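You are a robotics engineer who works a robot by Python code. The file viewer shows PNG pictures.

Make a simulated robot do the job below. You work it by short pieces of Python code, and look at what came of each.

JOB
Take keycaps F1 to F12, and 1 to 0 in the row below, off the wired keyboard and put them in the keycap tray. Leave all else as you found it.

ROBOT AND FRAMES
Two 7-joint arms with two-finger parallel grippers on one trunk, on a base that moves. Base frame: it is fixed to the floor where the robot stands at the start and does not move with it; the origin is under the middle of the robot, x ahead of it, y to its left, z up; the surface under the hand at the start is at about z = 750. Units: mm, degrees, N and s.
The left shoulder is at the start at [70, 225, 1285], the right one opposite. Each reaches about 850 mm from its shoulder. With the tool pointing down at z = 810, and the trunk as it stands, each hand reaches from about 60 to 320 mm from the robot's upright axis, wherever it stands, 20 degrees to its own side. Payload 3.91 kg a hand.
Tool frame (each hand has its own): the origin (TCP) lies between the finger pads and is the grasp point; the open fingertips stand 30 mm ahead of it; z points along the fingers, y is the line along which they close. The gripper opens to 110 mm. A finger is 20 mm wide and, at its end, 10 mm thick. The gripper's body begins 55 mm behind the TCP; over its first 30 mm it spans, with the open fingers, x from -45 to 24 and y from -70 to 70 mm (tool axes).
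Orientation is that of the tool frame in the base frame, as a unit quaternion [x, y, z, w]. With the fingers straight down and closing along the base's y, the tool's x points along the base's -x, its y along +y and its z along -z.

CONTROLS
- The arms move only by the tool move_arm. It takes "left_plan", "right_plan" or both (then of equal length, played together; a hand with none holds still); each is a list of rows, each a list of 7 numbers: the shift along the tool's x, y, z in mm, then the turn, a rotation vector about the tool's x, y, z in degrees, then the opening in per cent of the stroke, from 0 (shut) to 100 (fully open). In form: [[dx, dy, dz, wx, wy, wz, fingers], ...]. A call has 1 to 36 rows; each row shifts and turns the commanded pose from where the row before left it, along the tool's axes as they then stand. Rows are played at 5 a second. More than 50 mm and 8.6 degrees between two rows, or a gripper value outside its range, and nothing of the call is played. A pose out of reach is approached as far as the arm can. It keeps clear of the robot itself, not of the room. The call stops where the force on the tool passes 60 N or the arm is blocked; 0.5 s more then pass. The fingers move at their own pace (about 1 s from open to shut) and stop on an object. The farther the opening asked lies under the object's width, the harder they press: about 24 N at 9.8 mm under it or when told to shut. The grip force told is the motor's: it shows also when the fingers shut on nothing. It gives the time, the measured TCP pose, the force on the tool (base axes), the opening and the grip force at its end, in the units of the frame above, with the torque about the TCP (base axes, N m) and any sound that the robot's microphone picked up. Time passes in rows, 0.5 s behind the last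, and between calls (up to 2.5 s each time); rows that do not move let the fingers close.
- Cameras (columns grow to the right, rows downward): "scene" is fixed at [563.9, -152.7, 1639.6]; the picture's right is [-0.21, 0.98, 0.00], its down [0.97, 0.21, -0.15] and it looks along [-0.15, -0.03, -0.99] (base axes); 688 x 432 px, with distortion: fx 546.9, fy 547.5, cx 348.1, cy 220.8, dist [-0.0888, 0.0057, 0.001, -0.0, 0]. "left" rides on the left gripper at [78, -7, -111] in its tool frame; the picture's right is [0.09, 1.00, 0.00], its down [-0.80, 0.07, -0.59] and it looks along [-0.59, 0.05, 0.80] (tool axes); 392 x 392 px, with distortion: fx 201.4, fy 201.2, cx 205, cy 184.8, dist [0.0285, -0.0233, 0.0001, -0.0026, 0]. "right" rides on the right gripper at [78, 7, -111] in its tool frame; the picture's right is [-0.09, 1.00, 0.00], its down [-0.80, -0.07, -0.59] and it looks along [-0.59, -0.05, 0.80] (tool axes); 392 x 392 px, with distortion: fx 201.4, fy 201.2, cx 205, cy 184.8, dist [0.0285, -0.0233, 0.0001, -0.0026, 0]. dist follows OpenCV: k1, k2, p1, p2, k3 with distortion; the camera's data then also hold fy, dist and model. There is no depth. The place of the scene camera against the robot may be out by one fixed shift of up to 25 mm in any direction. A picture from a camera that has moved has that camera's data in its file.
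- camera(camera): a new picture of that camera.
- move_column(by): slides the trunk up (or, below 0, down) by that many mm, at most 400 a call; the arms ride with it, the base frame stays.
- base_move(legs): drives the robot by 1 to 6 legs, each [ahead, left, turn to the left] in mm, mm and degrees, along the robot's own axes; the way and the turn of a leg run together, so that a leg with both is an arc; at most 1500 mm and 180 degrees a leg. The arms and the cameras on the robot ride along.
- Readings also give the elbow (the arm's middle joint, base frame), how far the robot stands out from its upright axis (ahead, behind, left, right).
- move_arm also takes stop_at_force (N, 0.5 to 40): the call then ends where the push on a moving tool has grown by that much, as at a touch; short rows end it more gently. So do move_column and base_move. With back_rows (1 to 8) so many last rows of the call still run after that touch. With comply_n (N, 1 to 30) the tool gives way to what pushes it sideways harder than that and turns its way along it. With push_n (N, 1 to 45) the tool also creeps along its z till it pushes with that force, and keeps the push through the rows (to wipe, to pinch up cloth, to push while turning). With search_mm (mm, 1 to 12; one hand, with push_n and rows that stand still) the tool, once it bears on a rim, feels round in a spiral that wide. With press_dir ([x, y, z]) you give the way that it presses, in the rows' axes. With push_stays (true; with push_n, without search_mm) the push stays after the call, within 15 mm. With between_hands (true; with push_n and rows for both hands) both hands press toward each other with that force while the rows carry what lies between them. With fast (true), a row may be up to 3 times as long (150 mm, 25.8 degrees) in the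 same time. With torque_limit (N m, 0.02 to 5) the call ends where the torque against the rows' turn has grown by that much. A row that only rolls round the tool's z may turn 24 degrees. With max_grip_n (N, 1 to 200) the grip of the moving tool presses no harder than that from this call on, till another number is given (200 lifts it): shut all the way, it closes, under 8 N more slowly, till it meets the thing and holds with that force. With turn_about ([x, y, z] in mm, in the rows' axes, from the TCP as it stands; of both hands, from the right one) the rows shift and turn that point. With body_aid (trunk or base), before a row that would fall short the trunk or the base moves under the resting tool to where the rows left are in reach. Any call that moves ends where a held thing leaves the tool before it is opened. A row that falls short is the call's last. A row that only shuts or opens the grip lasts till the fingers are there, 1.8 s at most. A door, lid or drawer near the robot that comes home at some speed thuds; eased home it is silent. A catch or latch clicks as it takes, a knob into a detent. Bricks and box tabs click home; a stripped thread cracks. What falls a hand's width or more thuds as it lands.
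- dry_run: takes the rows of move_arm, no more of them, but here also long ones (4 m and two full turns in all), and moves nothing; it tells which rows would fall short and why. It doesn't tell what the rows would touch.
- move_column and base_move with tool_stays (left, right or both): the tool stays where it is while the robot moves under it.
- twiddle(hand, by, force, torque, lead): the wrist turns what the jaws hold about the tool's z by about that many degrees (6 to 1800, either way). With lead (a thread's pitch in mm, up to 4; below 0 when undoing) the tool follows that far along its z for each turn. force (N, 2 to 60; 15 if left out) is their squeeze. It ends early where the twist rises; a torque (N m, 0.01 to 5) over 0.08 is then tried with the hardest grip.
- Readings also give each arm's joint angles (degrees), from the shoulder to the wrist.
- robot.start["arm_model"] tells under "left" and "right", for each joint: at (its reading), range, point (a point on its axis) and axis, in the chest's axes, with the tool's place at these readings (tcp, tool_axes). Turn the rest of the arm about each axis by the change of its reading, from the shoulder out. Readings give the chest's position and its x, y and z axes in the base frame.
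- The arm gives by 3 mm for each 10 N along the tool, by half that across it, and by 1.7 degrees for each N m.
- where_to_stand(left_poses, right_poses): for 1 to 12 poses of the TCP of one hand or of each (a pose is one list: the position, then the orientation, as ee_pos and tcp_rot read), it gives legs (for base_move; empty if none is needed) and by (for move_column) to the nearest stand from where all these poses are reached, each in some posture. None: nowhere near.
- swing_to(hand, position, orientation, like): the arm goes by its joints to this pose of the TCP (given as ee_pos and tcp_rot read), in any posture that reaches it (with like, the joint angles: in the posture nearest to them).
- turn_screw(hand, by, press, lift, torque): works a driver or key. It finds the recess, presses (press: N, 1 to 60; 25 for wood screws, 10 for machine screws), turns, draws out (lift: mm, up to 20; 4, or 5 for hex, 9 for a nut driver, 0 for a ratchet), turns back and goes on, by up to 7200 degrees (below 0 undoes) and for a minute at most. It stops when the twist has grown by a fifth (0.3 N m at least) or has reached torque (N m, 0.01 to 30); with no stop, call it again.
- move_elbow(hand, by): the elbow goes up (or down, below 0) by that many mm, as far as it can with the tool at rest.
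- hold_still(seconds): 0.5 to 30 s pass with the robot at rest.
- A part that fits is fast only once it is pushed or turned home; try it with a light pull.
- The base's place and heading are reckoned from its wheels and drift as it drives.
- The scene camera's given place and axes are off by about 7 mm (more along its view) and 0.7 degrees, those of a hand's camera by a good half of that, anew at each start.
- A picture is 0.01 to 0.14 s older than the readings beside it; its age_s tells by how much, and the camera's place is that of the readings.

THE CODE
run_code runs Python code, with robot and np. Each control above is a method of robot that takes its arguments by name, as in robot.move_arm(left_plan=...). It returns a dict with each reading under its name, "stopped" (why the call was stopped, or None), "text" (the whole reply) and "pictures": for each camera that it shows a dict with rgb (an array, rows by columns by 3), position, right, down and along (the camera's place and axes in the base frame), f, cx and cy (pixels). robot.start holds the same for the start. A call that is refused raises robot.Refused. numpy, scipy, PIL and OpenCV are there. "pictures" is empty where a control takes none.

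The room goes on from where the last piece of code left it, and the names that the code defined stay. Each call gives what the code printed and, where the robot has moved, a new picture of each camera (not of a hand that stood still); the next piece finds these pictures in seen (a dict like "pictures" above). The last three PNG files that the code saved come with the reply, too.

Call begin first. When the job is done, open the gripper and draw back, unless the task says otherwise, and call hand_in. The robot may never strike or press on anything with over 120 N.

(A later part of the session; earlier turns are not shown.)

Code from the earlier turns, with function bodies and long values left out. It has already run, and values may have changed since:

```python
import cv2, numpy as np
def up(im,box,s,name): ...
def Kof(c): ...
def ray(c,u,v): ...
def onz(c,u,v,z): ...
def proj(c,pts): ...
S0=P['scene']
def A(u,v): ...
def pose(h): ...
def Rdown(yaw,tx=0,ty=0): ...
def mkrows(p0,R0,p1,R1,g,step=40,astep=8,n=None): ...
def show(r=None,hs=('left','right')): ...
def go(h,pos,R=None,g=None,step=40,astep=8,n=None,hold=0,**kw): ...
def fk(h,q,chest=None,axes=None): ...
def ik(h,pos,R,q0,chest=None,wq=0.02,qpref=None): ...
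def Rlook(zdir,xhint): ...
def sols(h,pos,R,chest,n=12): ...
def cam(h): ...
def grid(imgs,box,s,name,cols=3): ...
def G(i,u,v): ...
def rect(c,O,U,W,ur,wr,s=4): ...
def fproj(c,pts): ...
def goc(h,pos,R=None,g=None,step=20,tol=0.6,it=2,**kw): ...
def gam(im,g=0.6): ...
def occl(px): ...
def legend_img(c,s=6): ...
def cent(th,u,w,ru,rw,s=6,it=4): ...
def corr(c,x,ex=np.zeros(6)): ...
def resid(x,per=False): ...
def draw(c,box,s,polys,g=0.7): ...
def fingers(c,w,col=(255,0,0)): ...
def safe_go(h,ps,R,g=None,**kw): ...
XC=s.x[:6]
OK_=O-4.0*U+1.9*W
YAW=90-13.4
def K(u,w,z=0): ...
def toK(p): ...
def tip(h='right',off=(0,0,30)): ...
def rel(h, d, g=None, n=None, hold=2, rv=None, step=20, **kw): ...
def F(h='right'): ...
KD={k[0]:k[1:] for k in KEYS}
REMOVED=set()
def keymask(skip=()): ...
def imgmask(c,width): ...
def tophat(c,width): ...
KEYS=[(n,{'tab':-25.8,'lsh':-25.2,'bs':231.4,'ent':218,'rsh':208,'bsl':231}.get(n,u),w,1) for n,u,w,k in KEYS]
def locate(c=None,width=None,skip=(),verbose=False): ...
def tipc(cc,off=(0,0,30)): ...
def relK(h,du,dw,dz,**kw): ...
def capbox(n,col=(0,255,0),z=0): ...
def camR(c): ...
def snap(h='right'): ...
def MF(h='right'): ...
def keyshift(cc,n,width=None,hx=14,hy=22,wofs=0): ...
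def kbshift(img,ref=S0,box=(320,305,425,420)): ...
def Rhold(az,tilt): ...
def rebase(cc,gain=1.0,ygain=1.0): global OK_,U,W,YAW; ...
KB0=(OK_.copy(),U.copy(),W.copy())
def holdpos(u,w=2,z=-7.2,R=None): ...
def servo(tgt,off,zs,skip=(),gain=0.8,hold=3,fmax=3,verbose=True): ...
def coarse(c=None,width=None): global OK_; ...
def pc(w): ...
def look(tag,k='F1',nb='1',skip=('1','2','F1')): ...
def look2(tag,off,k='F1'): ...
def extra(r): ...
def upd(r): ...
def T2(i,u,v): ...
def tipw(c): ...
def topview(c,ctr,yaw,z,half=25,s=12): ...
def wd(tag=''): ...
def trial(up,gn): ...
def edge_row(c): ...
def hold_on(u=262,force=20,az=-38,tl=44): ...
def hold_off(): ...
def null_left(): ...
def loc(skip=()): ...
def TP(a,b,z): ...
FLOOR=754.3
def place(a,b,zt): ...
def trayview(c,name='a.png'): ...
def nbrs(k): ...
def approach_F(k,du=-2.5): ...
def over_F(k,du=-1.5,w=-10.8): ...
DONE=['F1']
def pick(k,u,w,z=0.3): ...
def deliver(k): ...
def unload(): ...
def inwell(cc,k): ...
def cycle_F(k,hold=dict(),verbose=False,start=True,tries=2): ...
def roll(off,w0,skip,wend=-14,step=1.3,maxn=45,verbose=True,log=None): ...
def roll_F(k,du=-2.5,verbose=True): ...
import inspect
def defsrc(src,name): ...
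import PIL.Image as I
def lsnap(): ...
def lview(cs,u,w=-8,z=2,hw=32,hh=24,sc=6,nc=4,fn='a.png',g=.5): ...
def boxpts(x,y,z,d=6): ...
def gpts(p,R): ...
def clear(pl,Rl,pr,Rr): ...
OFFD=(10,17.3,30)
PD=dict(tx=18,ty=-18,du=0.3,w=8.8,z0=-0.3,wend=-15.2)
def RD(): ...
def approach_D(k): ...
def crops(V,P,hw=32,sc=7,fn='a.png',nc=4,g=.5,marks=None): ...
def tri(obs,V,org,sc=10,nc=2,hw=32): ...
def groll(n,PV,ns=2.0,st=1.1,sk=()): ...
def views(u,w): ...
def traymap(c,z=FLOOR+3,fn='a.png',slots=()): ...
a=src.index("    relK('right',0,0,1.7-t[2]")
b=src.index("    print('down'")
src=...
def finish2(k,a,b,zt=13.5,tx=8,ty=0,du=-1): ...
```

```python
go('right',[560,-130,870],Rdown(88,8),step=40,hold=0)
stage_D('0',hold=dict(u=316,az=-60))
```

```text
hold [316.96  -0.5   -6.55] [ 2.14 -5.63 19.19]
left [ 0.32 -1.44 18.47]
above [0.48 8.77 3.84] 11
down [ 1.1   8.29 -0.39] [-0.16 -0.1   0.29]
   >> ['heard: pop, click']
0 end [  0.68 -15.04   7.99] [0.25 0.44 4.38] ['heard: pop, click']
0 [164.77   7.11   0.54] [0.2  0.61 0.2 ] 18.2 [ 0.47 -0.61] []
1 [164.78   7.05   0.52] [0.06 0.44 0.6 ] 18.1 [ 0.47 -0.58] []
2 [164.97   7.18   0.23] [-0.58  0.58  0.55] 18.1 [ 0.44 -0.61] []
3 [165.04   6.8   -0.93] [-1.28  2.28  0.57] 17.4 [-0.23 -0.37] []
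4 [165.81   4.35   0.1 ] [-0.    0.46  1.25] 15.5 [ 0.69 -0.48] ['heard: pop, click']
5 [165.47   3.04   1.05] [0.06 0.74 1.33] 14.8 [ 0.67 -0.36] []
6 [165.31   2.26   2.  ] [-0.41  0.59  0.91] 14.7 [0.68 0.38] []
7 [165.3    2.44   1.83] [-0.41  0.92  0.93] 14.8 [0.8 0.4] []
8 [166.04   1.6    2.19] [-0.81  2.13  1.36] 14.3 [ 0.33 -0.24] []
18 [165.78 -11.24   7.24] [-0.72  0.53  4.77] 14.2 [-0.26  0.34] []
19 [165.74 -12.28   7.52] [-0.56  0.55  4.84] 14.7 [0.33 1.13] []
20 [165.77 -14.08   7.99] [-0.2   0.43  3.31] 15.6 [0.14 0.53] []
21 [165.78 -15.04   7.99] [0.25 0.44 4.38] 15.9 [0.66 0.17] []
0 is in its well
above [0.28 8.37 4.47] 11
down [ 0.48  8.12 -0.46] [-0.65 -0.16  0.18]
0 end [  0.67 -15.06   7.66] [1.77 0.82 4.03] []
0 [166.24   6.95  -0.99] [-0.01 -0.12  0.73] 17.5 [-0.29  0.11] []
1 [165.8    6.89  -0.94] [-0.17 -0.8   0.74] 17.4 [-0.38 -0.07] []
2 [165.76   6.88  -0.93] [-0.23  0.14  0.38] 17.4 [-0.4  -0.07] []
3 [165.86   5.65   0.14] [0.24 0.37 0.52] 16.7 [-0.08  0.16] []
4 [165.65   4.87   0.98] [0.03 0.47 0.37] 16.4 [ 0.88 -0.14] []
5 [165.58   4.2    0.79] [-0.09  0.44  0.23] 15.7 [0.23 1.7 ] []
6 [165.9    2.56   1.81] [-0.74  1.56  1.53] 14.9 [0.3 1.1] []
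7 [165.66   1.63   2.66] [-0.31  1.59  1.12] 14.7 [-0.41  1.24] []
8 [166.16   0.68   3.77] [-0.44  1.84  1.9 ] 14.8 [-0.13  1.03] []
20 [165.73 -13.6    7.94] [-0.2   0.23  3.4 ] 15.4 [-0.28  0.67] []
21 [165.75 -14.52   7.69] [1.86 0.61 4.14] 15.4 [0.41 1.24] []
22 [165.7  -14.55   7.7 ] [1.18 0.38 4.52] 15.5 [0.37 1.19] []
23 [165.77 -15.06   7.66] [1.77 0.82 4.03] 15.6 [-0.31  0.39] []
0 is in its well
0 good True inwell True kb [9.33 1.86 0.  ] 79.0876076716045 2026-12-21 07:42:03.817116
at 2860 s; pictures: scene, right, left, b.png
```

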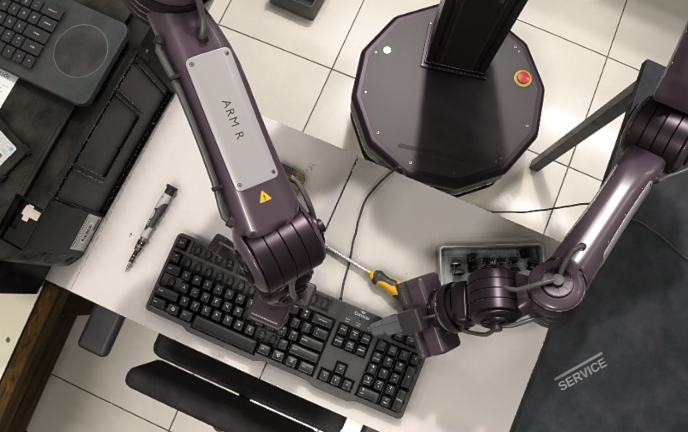

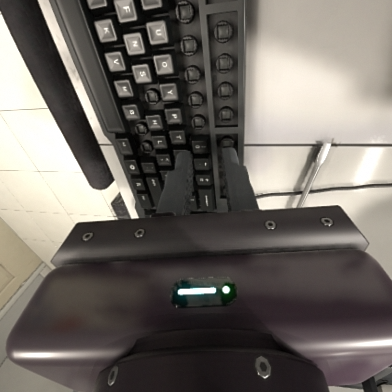

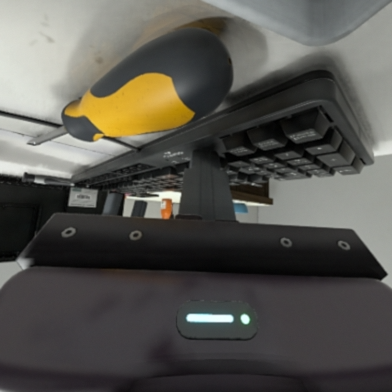

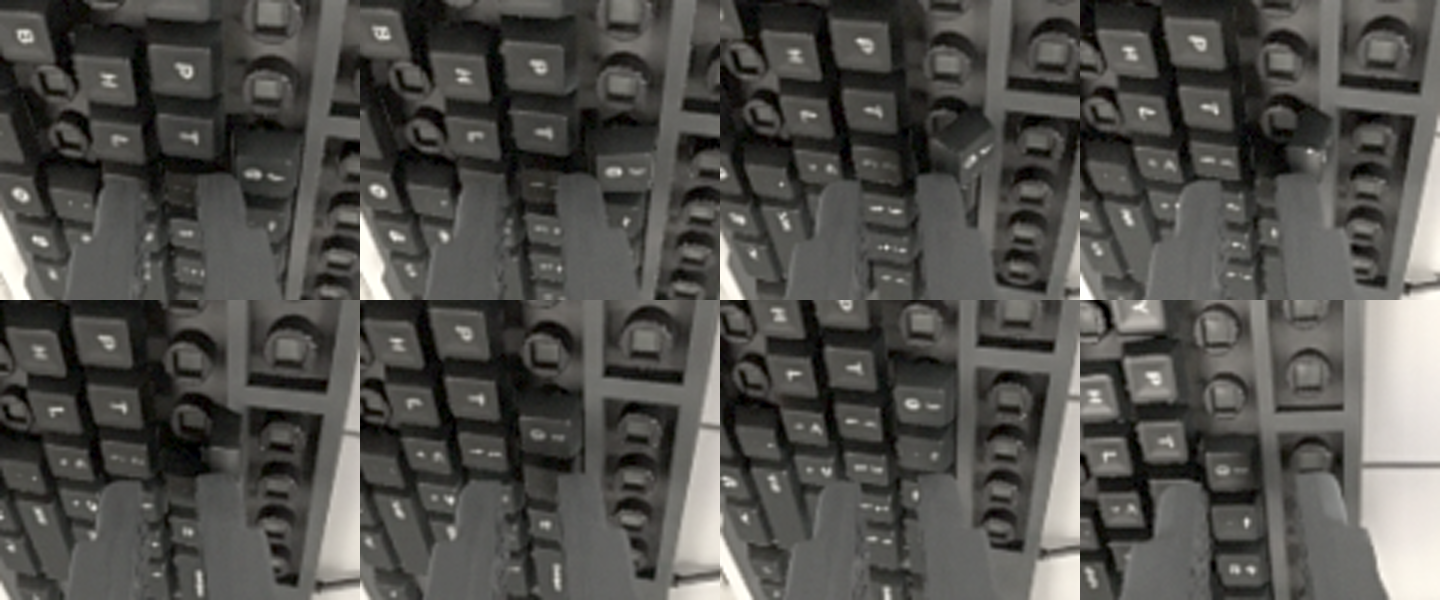

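```python
PD.update(wend=-15.0)
stage_D('0',start=False)
```

```text
above [0.05 8.59 4.68] 12
down [-0.31  8.45 -0.14] [ 0.14 -0.29  0.08]
0 end [  0.29 -15.86   8.35] [0.79 0.39 2.99] []
0 [164.73   7.51  -0.54] [-0.26 -0.1   0.6 ] 18.2 [-0.37 -0.14] []
1 [164.7    6.69  -0.8 ] [ 0.24 -0.12  0.56] 17.3 [-1.22 -0.25] []
2 [164.92   6.73  -0.23] [ 0.34 -0.09  0.21] 17.5 [-0.12 -0.37] []
3 [165.92   5.61   0.85] [-0.43  0.31  0.23] 17.0 [-0.78  0.58] []
4 [165.76   4.58   1.29] [0.4  0.18 0.44] 16.3 [-1.18  0.04] []
5 [165.18   3.     1.37] [-0.07  0.8   0.62] 15.0 [-1.03 -0.09] []
6 [165.01   2.43   1.41] [-0.05  1.57  1.05] 14.5 [-1.51  0.56] []
7 [165.65   1.54   2.49] [-0.94  1.53  1.25] 14.5 [ 0.09 -0.34] []
8 [165.35   0.08   3.93] [-0.71  1.03  1.83] 14.5 [ 0.64 -0.27] []
17 [165.48 -11.52   7.58] [0.85 0.19 4.57] 14.6 [-0.17  0.27] []
18 [165.57 -12.71   7.61] [0.03 0.57 4.9 ] 14.9 [-0.66  0.68] []
19 [165.43 -13.79   8.03] [0.17 1.   4.38] 15.5 [0.04 0.11] []
20 [165.39 -15.86   8.35] [0.79 0.39 2.99] 16.5 [-0.27 -0.45] []
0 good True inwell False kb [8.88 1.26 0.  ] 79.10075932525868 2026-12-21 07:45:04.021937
at 2889 s; pictures: scene, b.png
```

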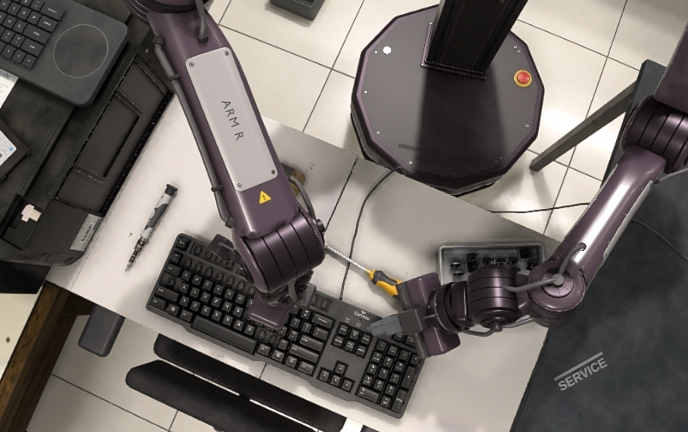

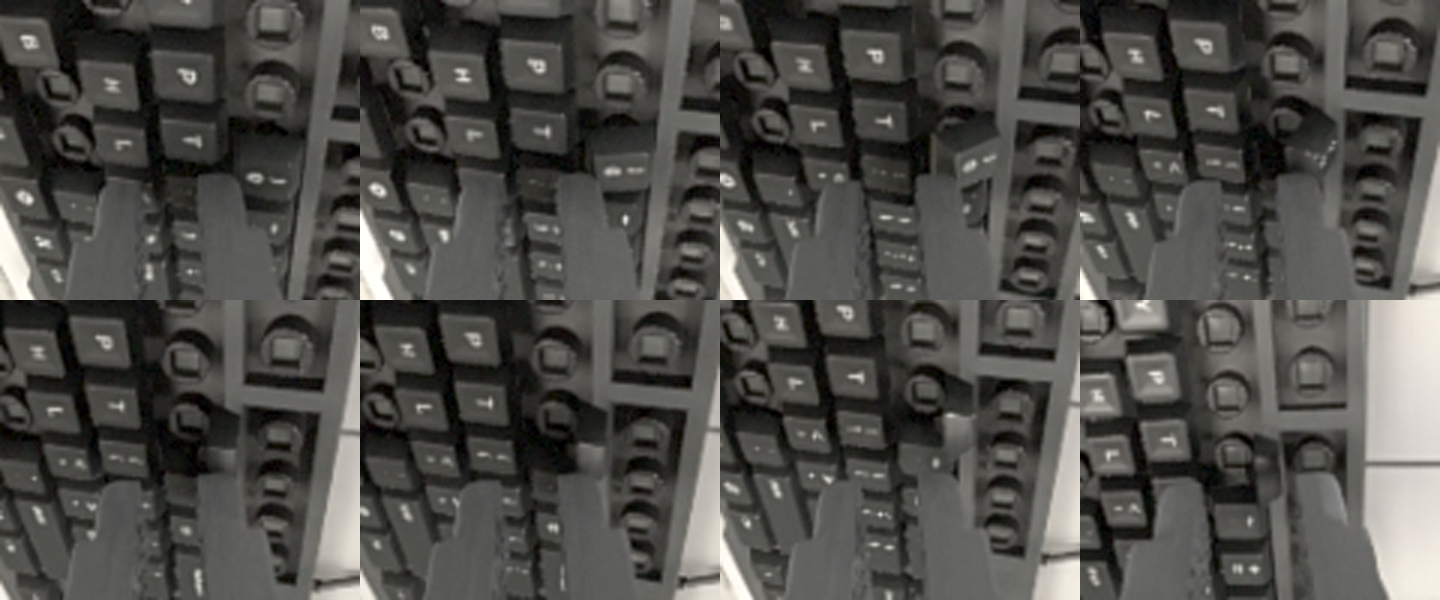

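```python
print(finish2('0',26.5,16,zt=13,du=-1.5)); print(len(DONE))
```

```text
0 picked at [ 0.62 -0.62  1.28] width 9.9 9.9 gf 12.4
every row is in reach
at [27.31 16.35 12.6 ] [ 0.16 -0.55  0.11]
True
22
at 2918 s; pictures: scene, right, left, a.png
```

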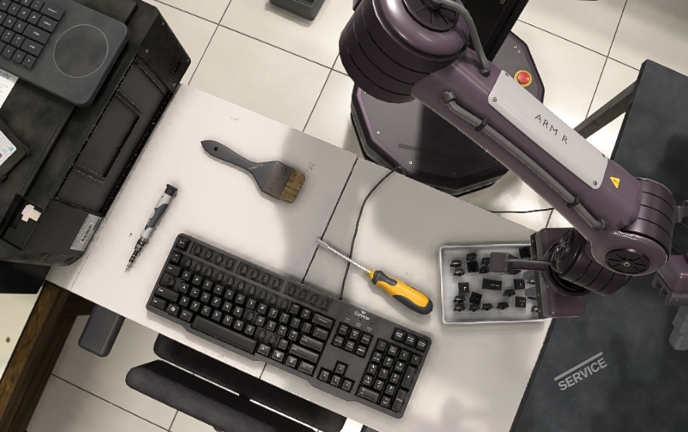

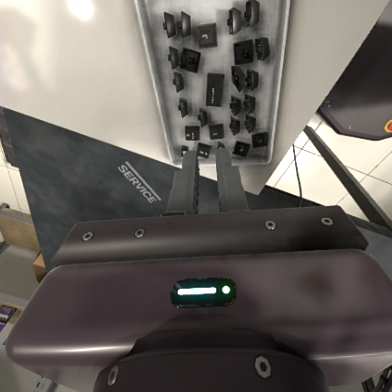

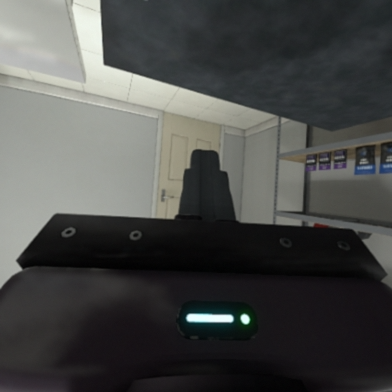

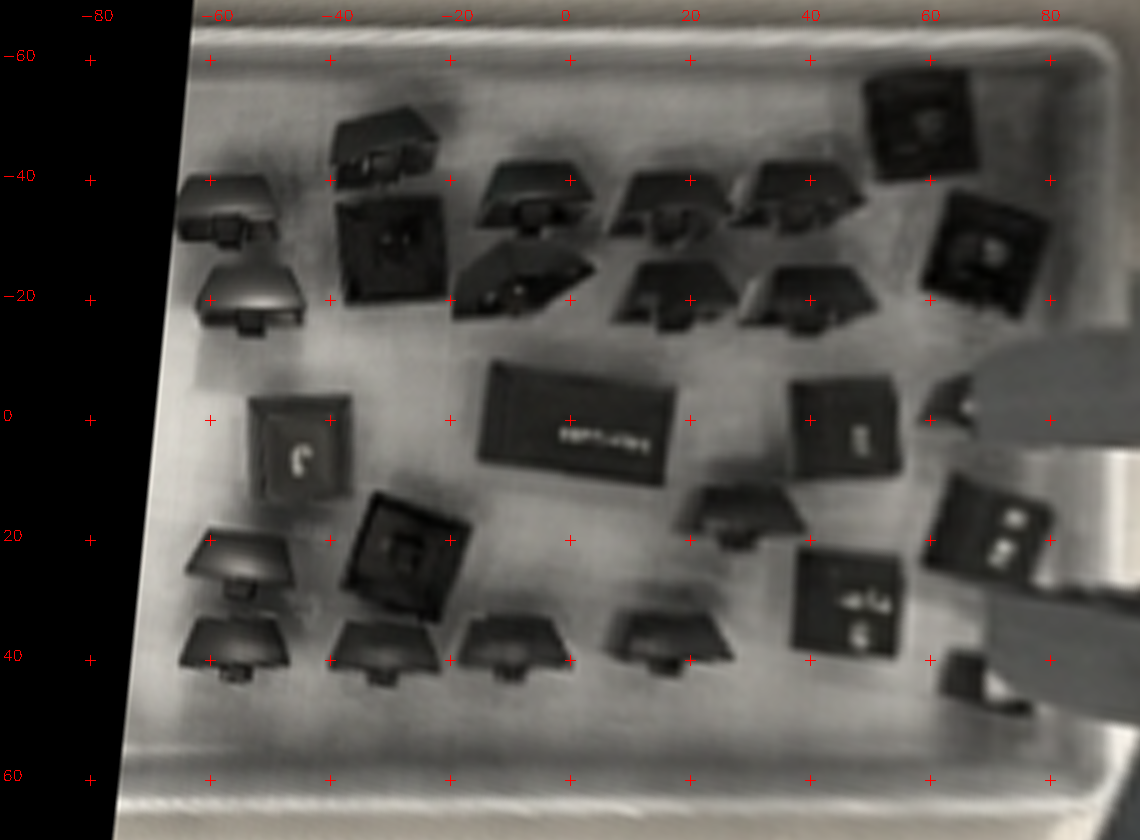

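```python
go('right',[560,-130,880],Rdown(88,8),step=40,hold=0)
SV=[]
for u in (290,200,110,40):
    R1=Rdown(YAW,10,0); go('right',K(u,48,62)-R1.apply([0,0,30]),R1,pc(100),step=30,hold=3); cc=loc(); SV.append(cc)
    sh=[(n,keyshift(cc,n).round(2)) for n in cc['names']]
    print(u,cc['n'],cc['ex'][:3],'worst',sorted([(round(float(np.hypot(s[0],s[1])),2),n) for n,s in sh])[-3:])
grid([gam(c['rgb'],.6) for c in SV],(50,0,310,210),3,'a.png',2)
print(OK_-KB0[0],YAW,KB0)
```

```text
Traceback (most recent call last):
  File "code145", line 5, in <module>
    sh=[(n,keyshift(cc,n).round(2)) for n in cc['names']]
           ~~~~~~~~^^^^^^
  File "code29", line 6, in keyshift
    th,m,res=tophat(cc,width); th=th.astype(np.float32); u,w,_=KD[n]; sr=10
                                                               ~~^^^
KeyError: 'win2'
at 2922 s; pictures: scene, right
```

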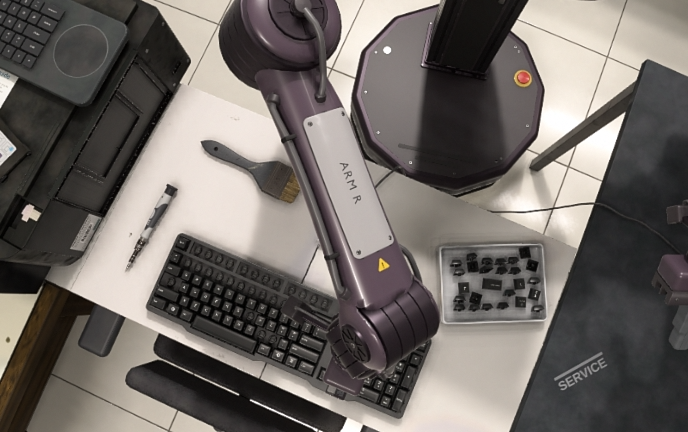

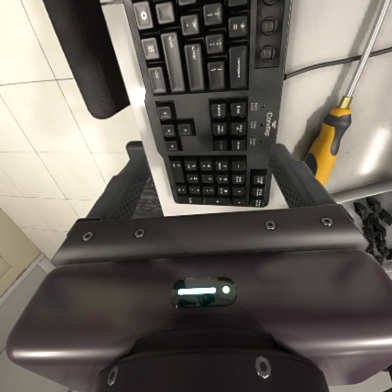

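```python
for n,u,w,k in KEYS: KD.setdefault(n,(u,w,k))
SV=[SV[0]]
for u in (200,110,40):
    R1=Rdown(YAW,10,0); go('right',K(u,48,62)-R1.apply([0,0,30]),R1,pc(100),step=30,hold=3); SV.append(loc())
for cc in SV:
    sh=[(n,keyshift(cc,n).round(2)) for n in cc['names']]
    print(cc['n'],cc['ex'][:3],'worst',sorted([(round(float(np.hypot(s[0],s[1])),2),n) for n,s in sh])[-3:])
grid([gam(c['rgb'],.6) for c in SV],(50,0,310,210),3,'a.png',2)
print(OK_-KB0[0],YAW,KB0)
```

```text
14 [0.55 0.31 0.28] worst [(1.62, 'nav20'), (1.91, 'rsh'), (2.83, 'ent')]
23 [ 0.2  -0.77  0.83] worst [(0.73, 'bsl'), (1.28, 'ent'), (2.33, 'rsh')]
29 [-0.64  0.77 -0.33] worst [(0.38, 'q9'), (0.39, 'z6'), (0.58, 'a7')]
23 [-1.05  1.48 -1.09] worst [(0.37, 'a3'), (0.4, 'z3'), (0.45, 'q5')]
[8.88 1.26 0.  ] 79.10075932525868 (array([ 556.02, -405.93,  773.  ]), array([0.23, 0.97, 0.  ]), array([ 0.97, -0.23,  0.  ]))
at 2927 s; pictures: scene, right, a.png
```

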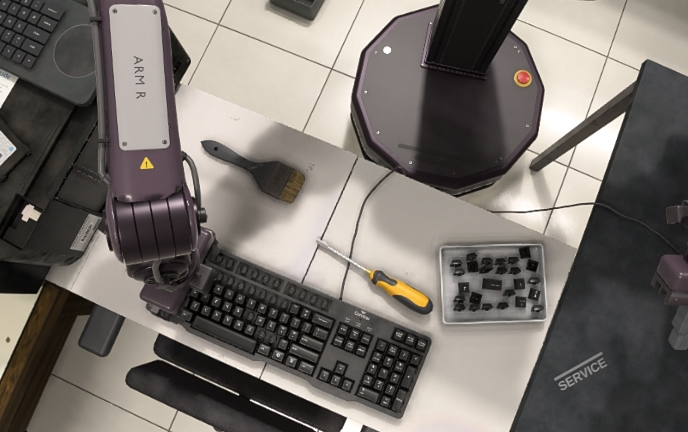

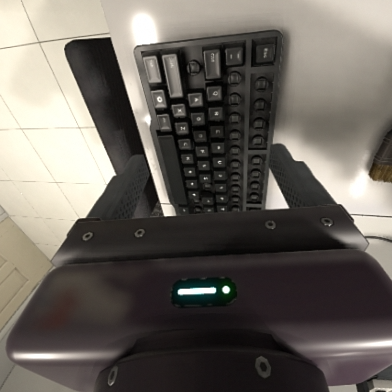

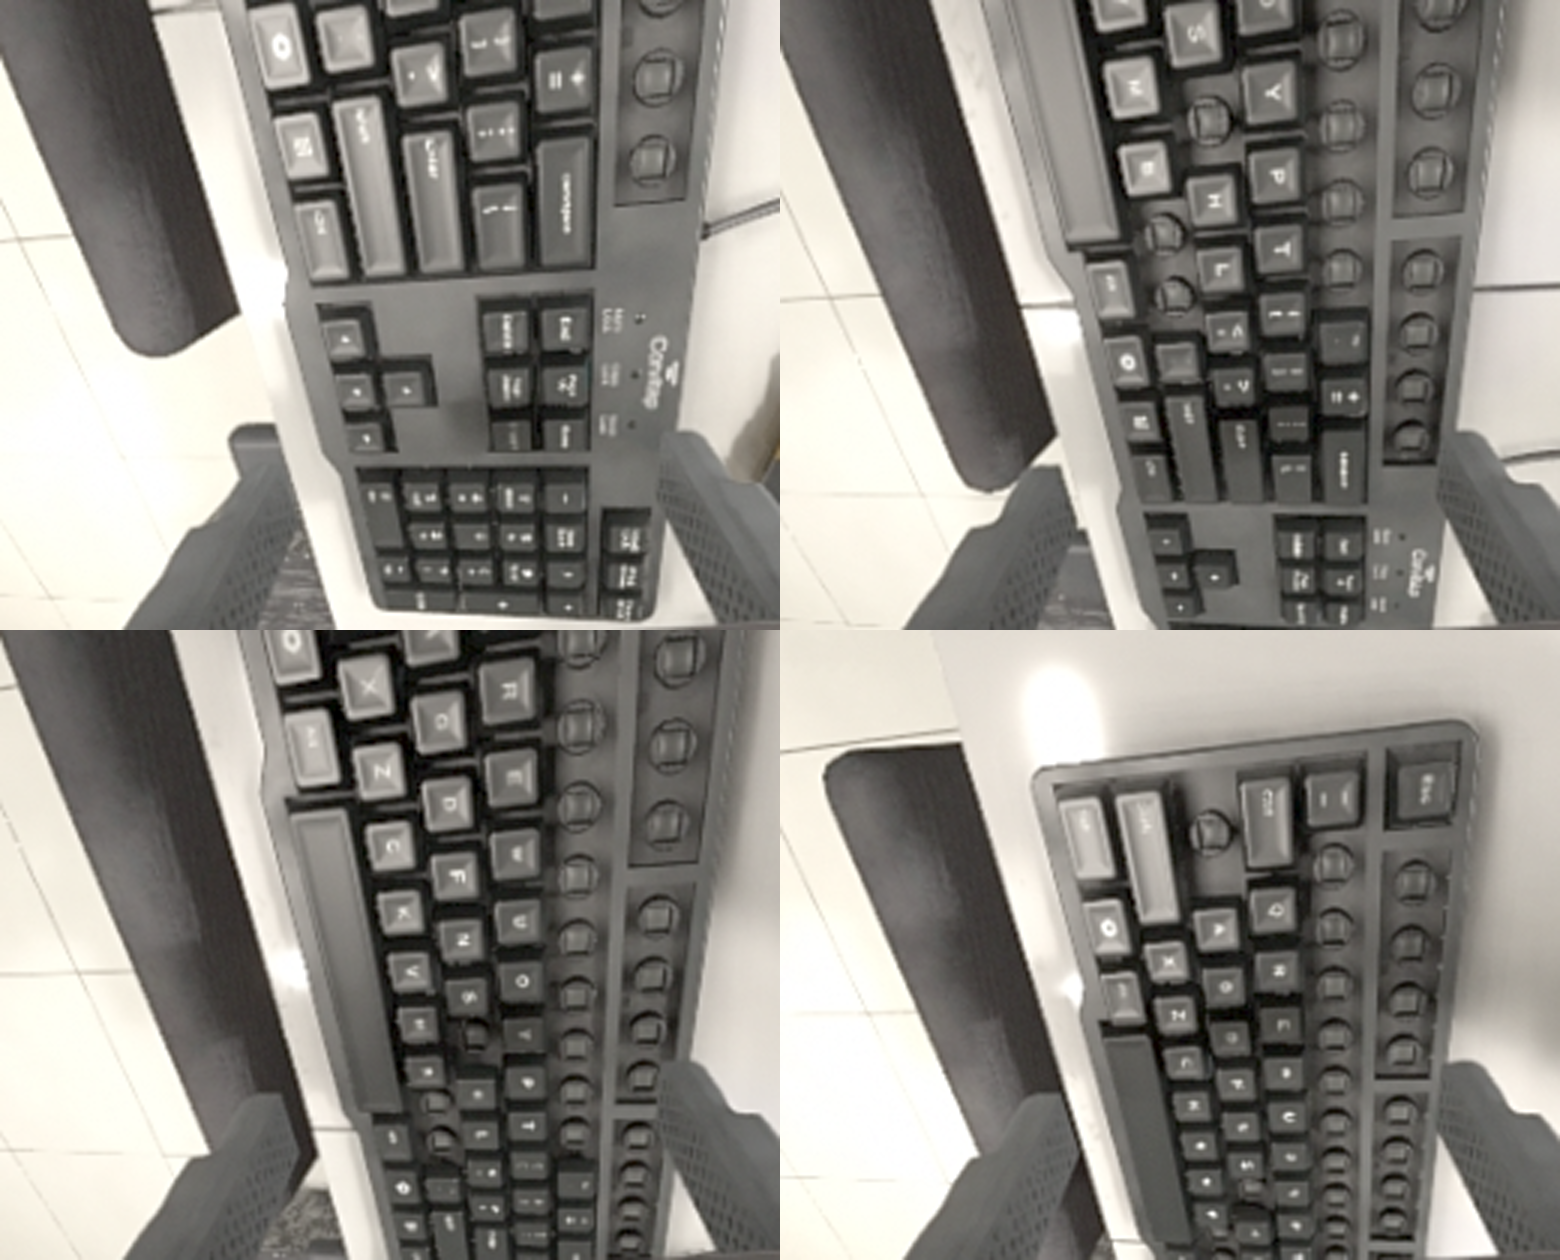

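```python
def disp():
    return [np.round([(K(u,45,0)-(KB0[0]+u*KB0[1]+45*KB0[2]))@KB0[i] for i in(1,2)],1) for u in(-35,180,400)]
R=RD()
go('right',K(22,-11.5,40)-R.apply(OFFD),R,pc(14),step=20,hold=4)
go('right',K(22,-11.5,14)-R.apply(OFFD),R,pc(14),step=15,hold=2); cc=loc(); rebase(cc,0.7,0.5); print(disp())
cc,t=servo((22,-11.8),OFFD,(6,0,-4),hold=2,gain=0.7,verbose=False); print(t)
for i in range(14):
    f=MF()[2]
    if f>5: break
    relK('right',0,0,-0.8,hold=3)
cc=loc(); print(tipc(cc,OFFD),MF())
for i in range(10):
    f=MF(); r=relK('right',-0.0,-1.3,np.clip(0.25*(f[2]-6),-0.6,0.6),hold=2,step=0.7)
    cc=loc(); rebase(cc,1,0.8); cc=loc(); t=tipc(cc,OFFD); d=disp(); print(t,MF(),d,round(YAW,2),extra(r))
    if d[0][1]<1.5 or t[1]<-15 or abs(MF()[1])>7: break
f=MF(); relK('right',0.15*f[0],0.15*f[1],0,hold=1); relK('right',0,0,5,n=6,hold=0); relK('right',0,0,35,n=4,hold=2)
cc=loc(); rebase(cc,0.7,0.6); print(disp(),YAW)
```

```text
[array([ 4.2, 10.8]), array([4. , 1.8]), array([ 3.8, -7.5])]
[ 22.18 -10.23  -3.43]
[ 22.73 -11.11  -7.18] [-1.39 -0.26  6.16]
[ 22.82 -11.12  -7.37] [-0.94  0.7   5.47] [array([ 5.2, 11.6]), array([5. , 2.7]), array([ 4.8, -6.3])] 78.95 []
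[ 22.91 -11.13  -7.59] [-0.73  2.44  4.92] [array([ 4.7, 10.7]), array([4.5, 1.7]), array([ 4.3, -7.4])] 78.98 []
[ 22.87 -11.23  -7.53] [-0.9   2.85  6.99] [array([ 5.2, 10. ]), array([5. , 1.1]), array([ 4.9, -7.9])] 78.96 []
[ 22.74 -11.41  -7.29] [-1.06  2.74  4.89] [array([4.9, 8.5]), array([4.7, 0.6]), array([ 4.6, -7.5])] 78.71 []
[ 22.73 -11.41  -7.27] [-0.77  2.52  4.97] [array([4.8, 7.1]), array([4.6, 0. ]), array([ 4.5, -7.2])] 78.48 []
[ 22.82 -11.28  -7.37] [0.83 2.7  4.22] [array([5.4, 4.4]), array([ 5.3, -1.8]), array([ 5.2, -8. ])] 78.23 []
[ 22.81 -11.39  -7.48] [0.39 3.66 6.84] [array([5.2, 3.7]), array([ 5.2, -2.1]), array([ 5.1, -8.1])] 78.15 []
[ 22.75 -11.36  -7.32] [0.95 3.27 4.42] [array([3.9, 2. ]), array([ 3.9, -2.8]), array([ 3.8, -7.8])] 77.89 []
[ 22.75 -11.48  -7.38] [-0.19  3.49  6.62] [array([3.9, 1.7]), array([ 3.9, -3. ]), array([ 3.8, -7.9])] 77.86 []
[ 22.81 -11.36  -7.42] [1.59 2.69 6.48] [array([ 3.8, -1.5]), array([ 3.7, -4.8]), array([ 3.7, -8.2])] 77.49 []
[array([ 3.5, -1.6]), array([ 3.5, -4.7]), array([ 3.5, -7.9])] 77.43464953140976
at 2953 s; pictures: scene, right
```

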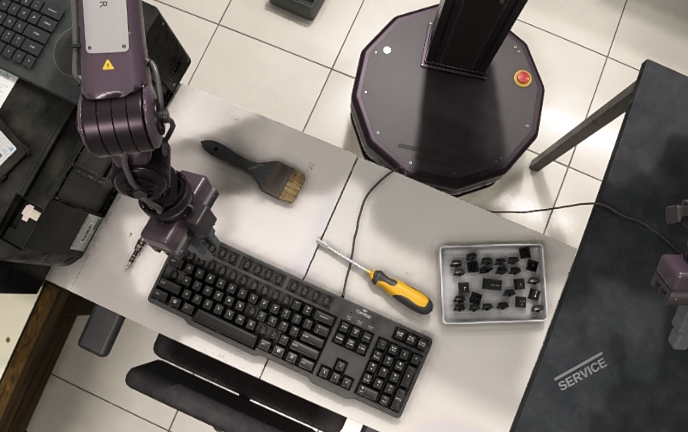

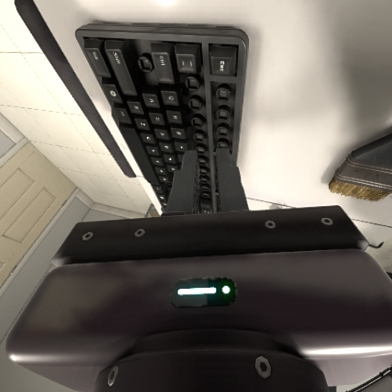

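```python
R1=Rdown(YAW,10,0)
go('right',K(40,0,110)-R1.apply([0,0,30]),R1,step=25,hold=0)
go('right',[380,-330,960],Rdown(80,10),100,step=35,hold=4,max_grip_n=200)
p,Rl=pose('left'); go('left',p+[-60,20,30],Rl,100,step=30,hold=6,max_grip_n=200)
r=upd(robot.hold_still(seconds=3)); s=cam('scene')
print(r['left_gripper_width'],r['right_gripper_width'],pose('left')[0],pose('right')[0])
box=(100,120,570,432)
grid([gam(S0['rgb'],.75),gam(s['rgb'],.75)],box,3,'a.png',1)
I.fromarray(cv2.resize(s['rgb'][235:335,430:555],None,fx=8,fy=8,interpolation=cv2.INTER_CUBIC)).save('b.png')
```

```text
110.1 110.1 [477.4 317.8 957.8] [ 382.1 -329.2  956.5]
at 2962 s; pictures: scene, right, left, a.png, b.png
```

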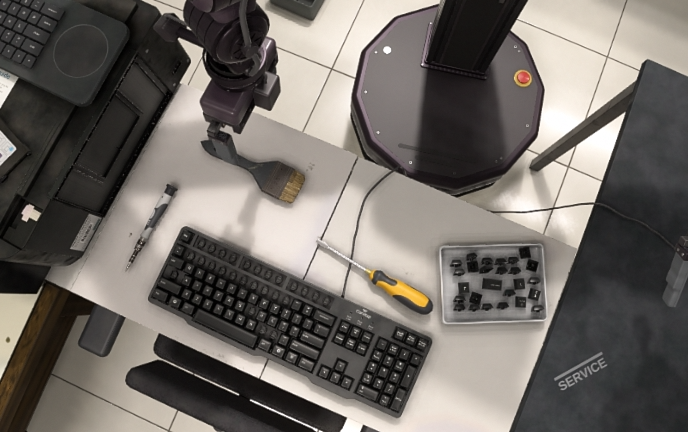

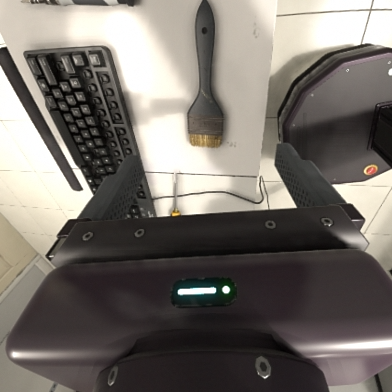

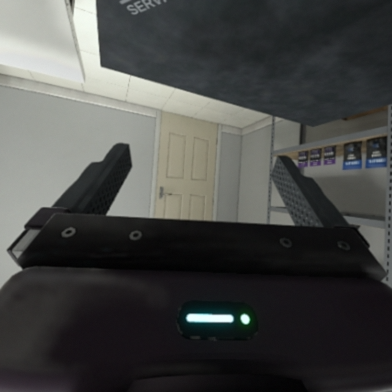

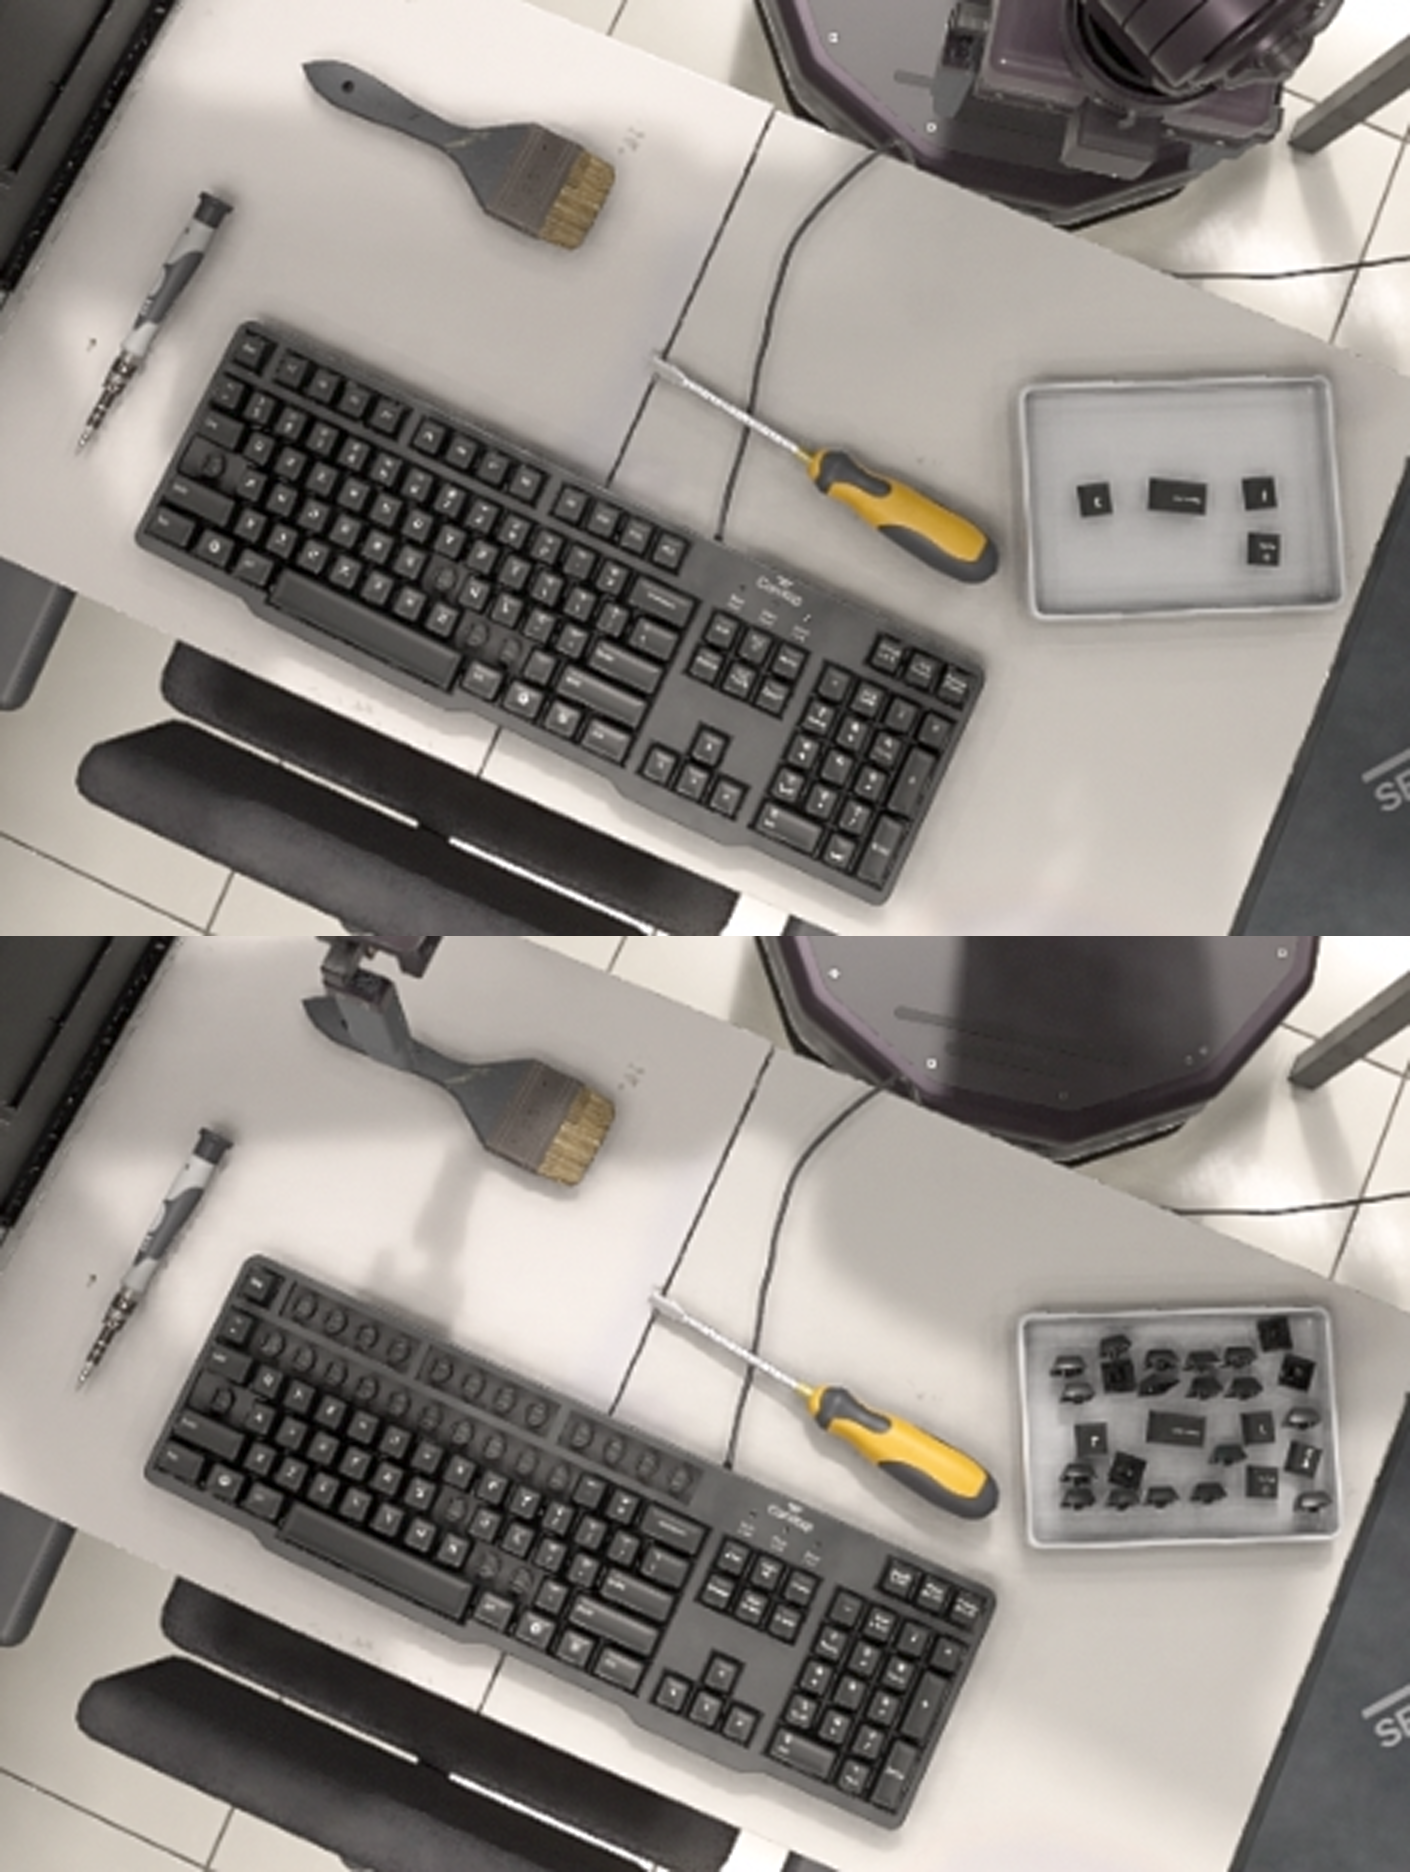

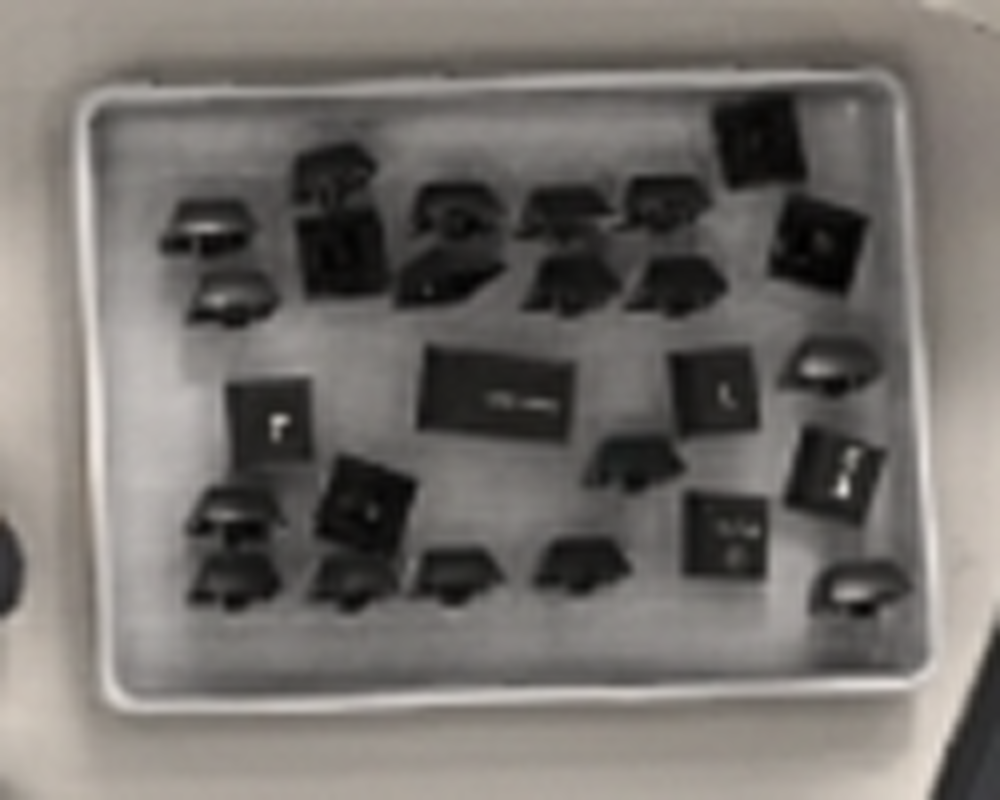

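Request:
hand_in()

```text
Handed in.
```

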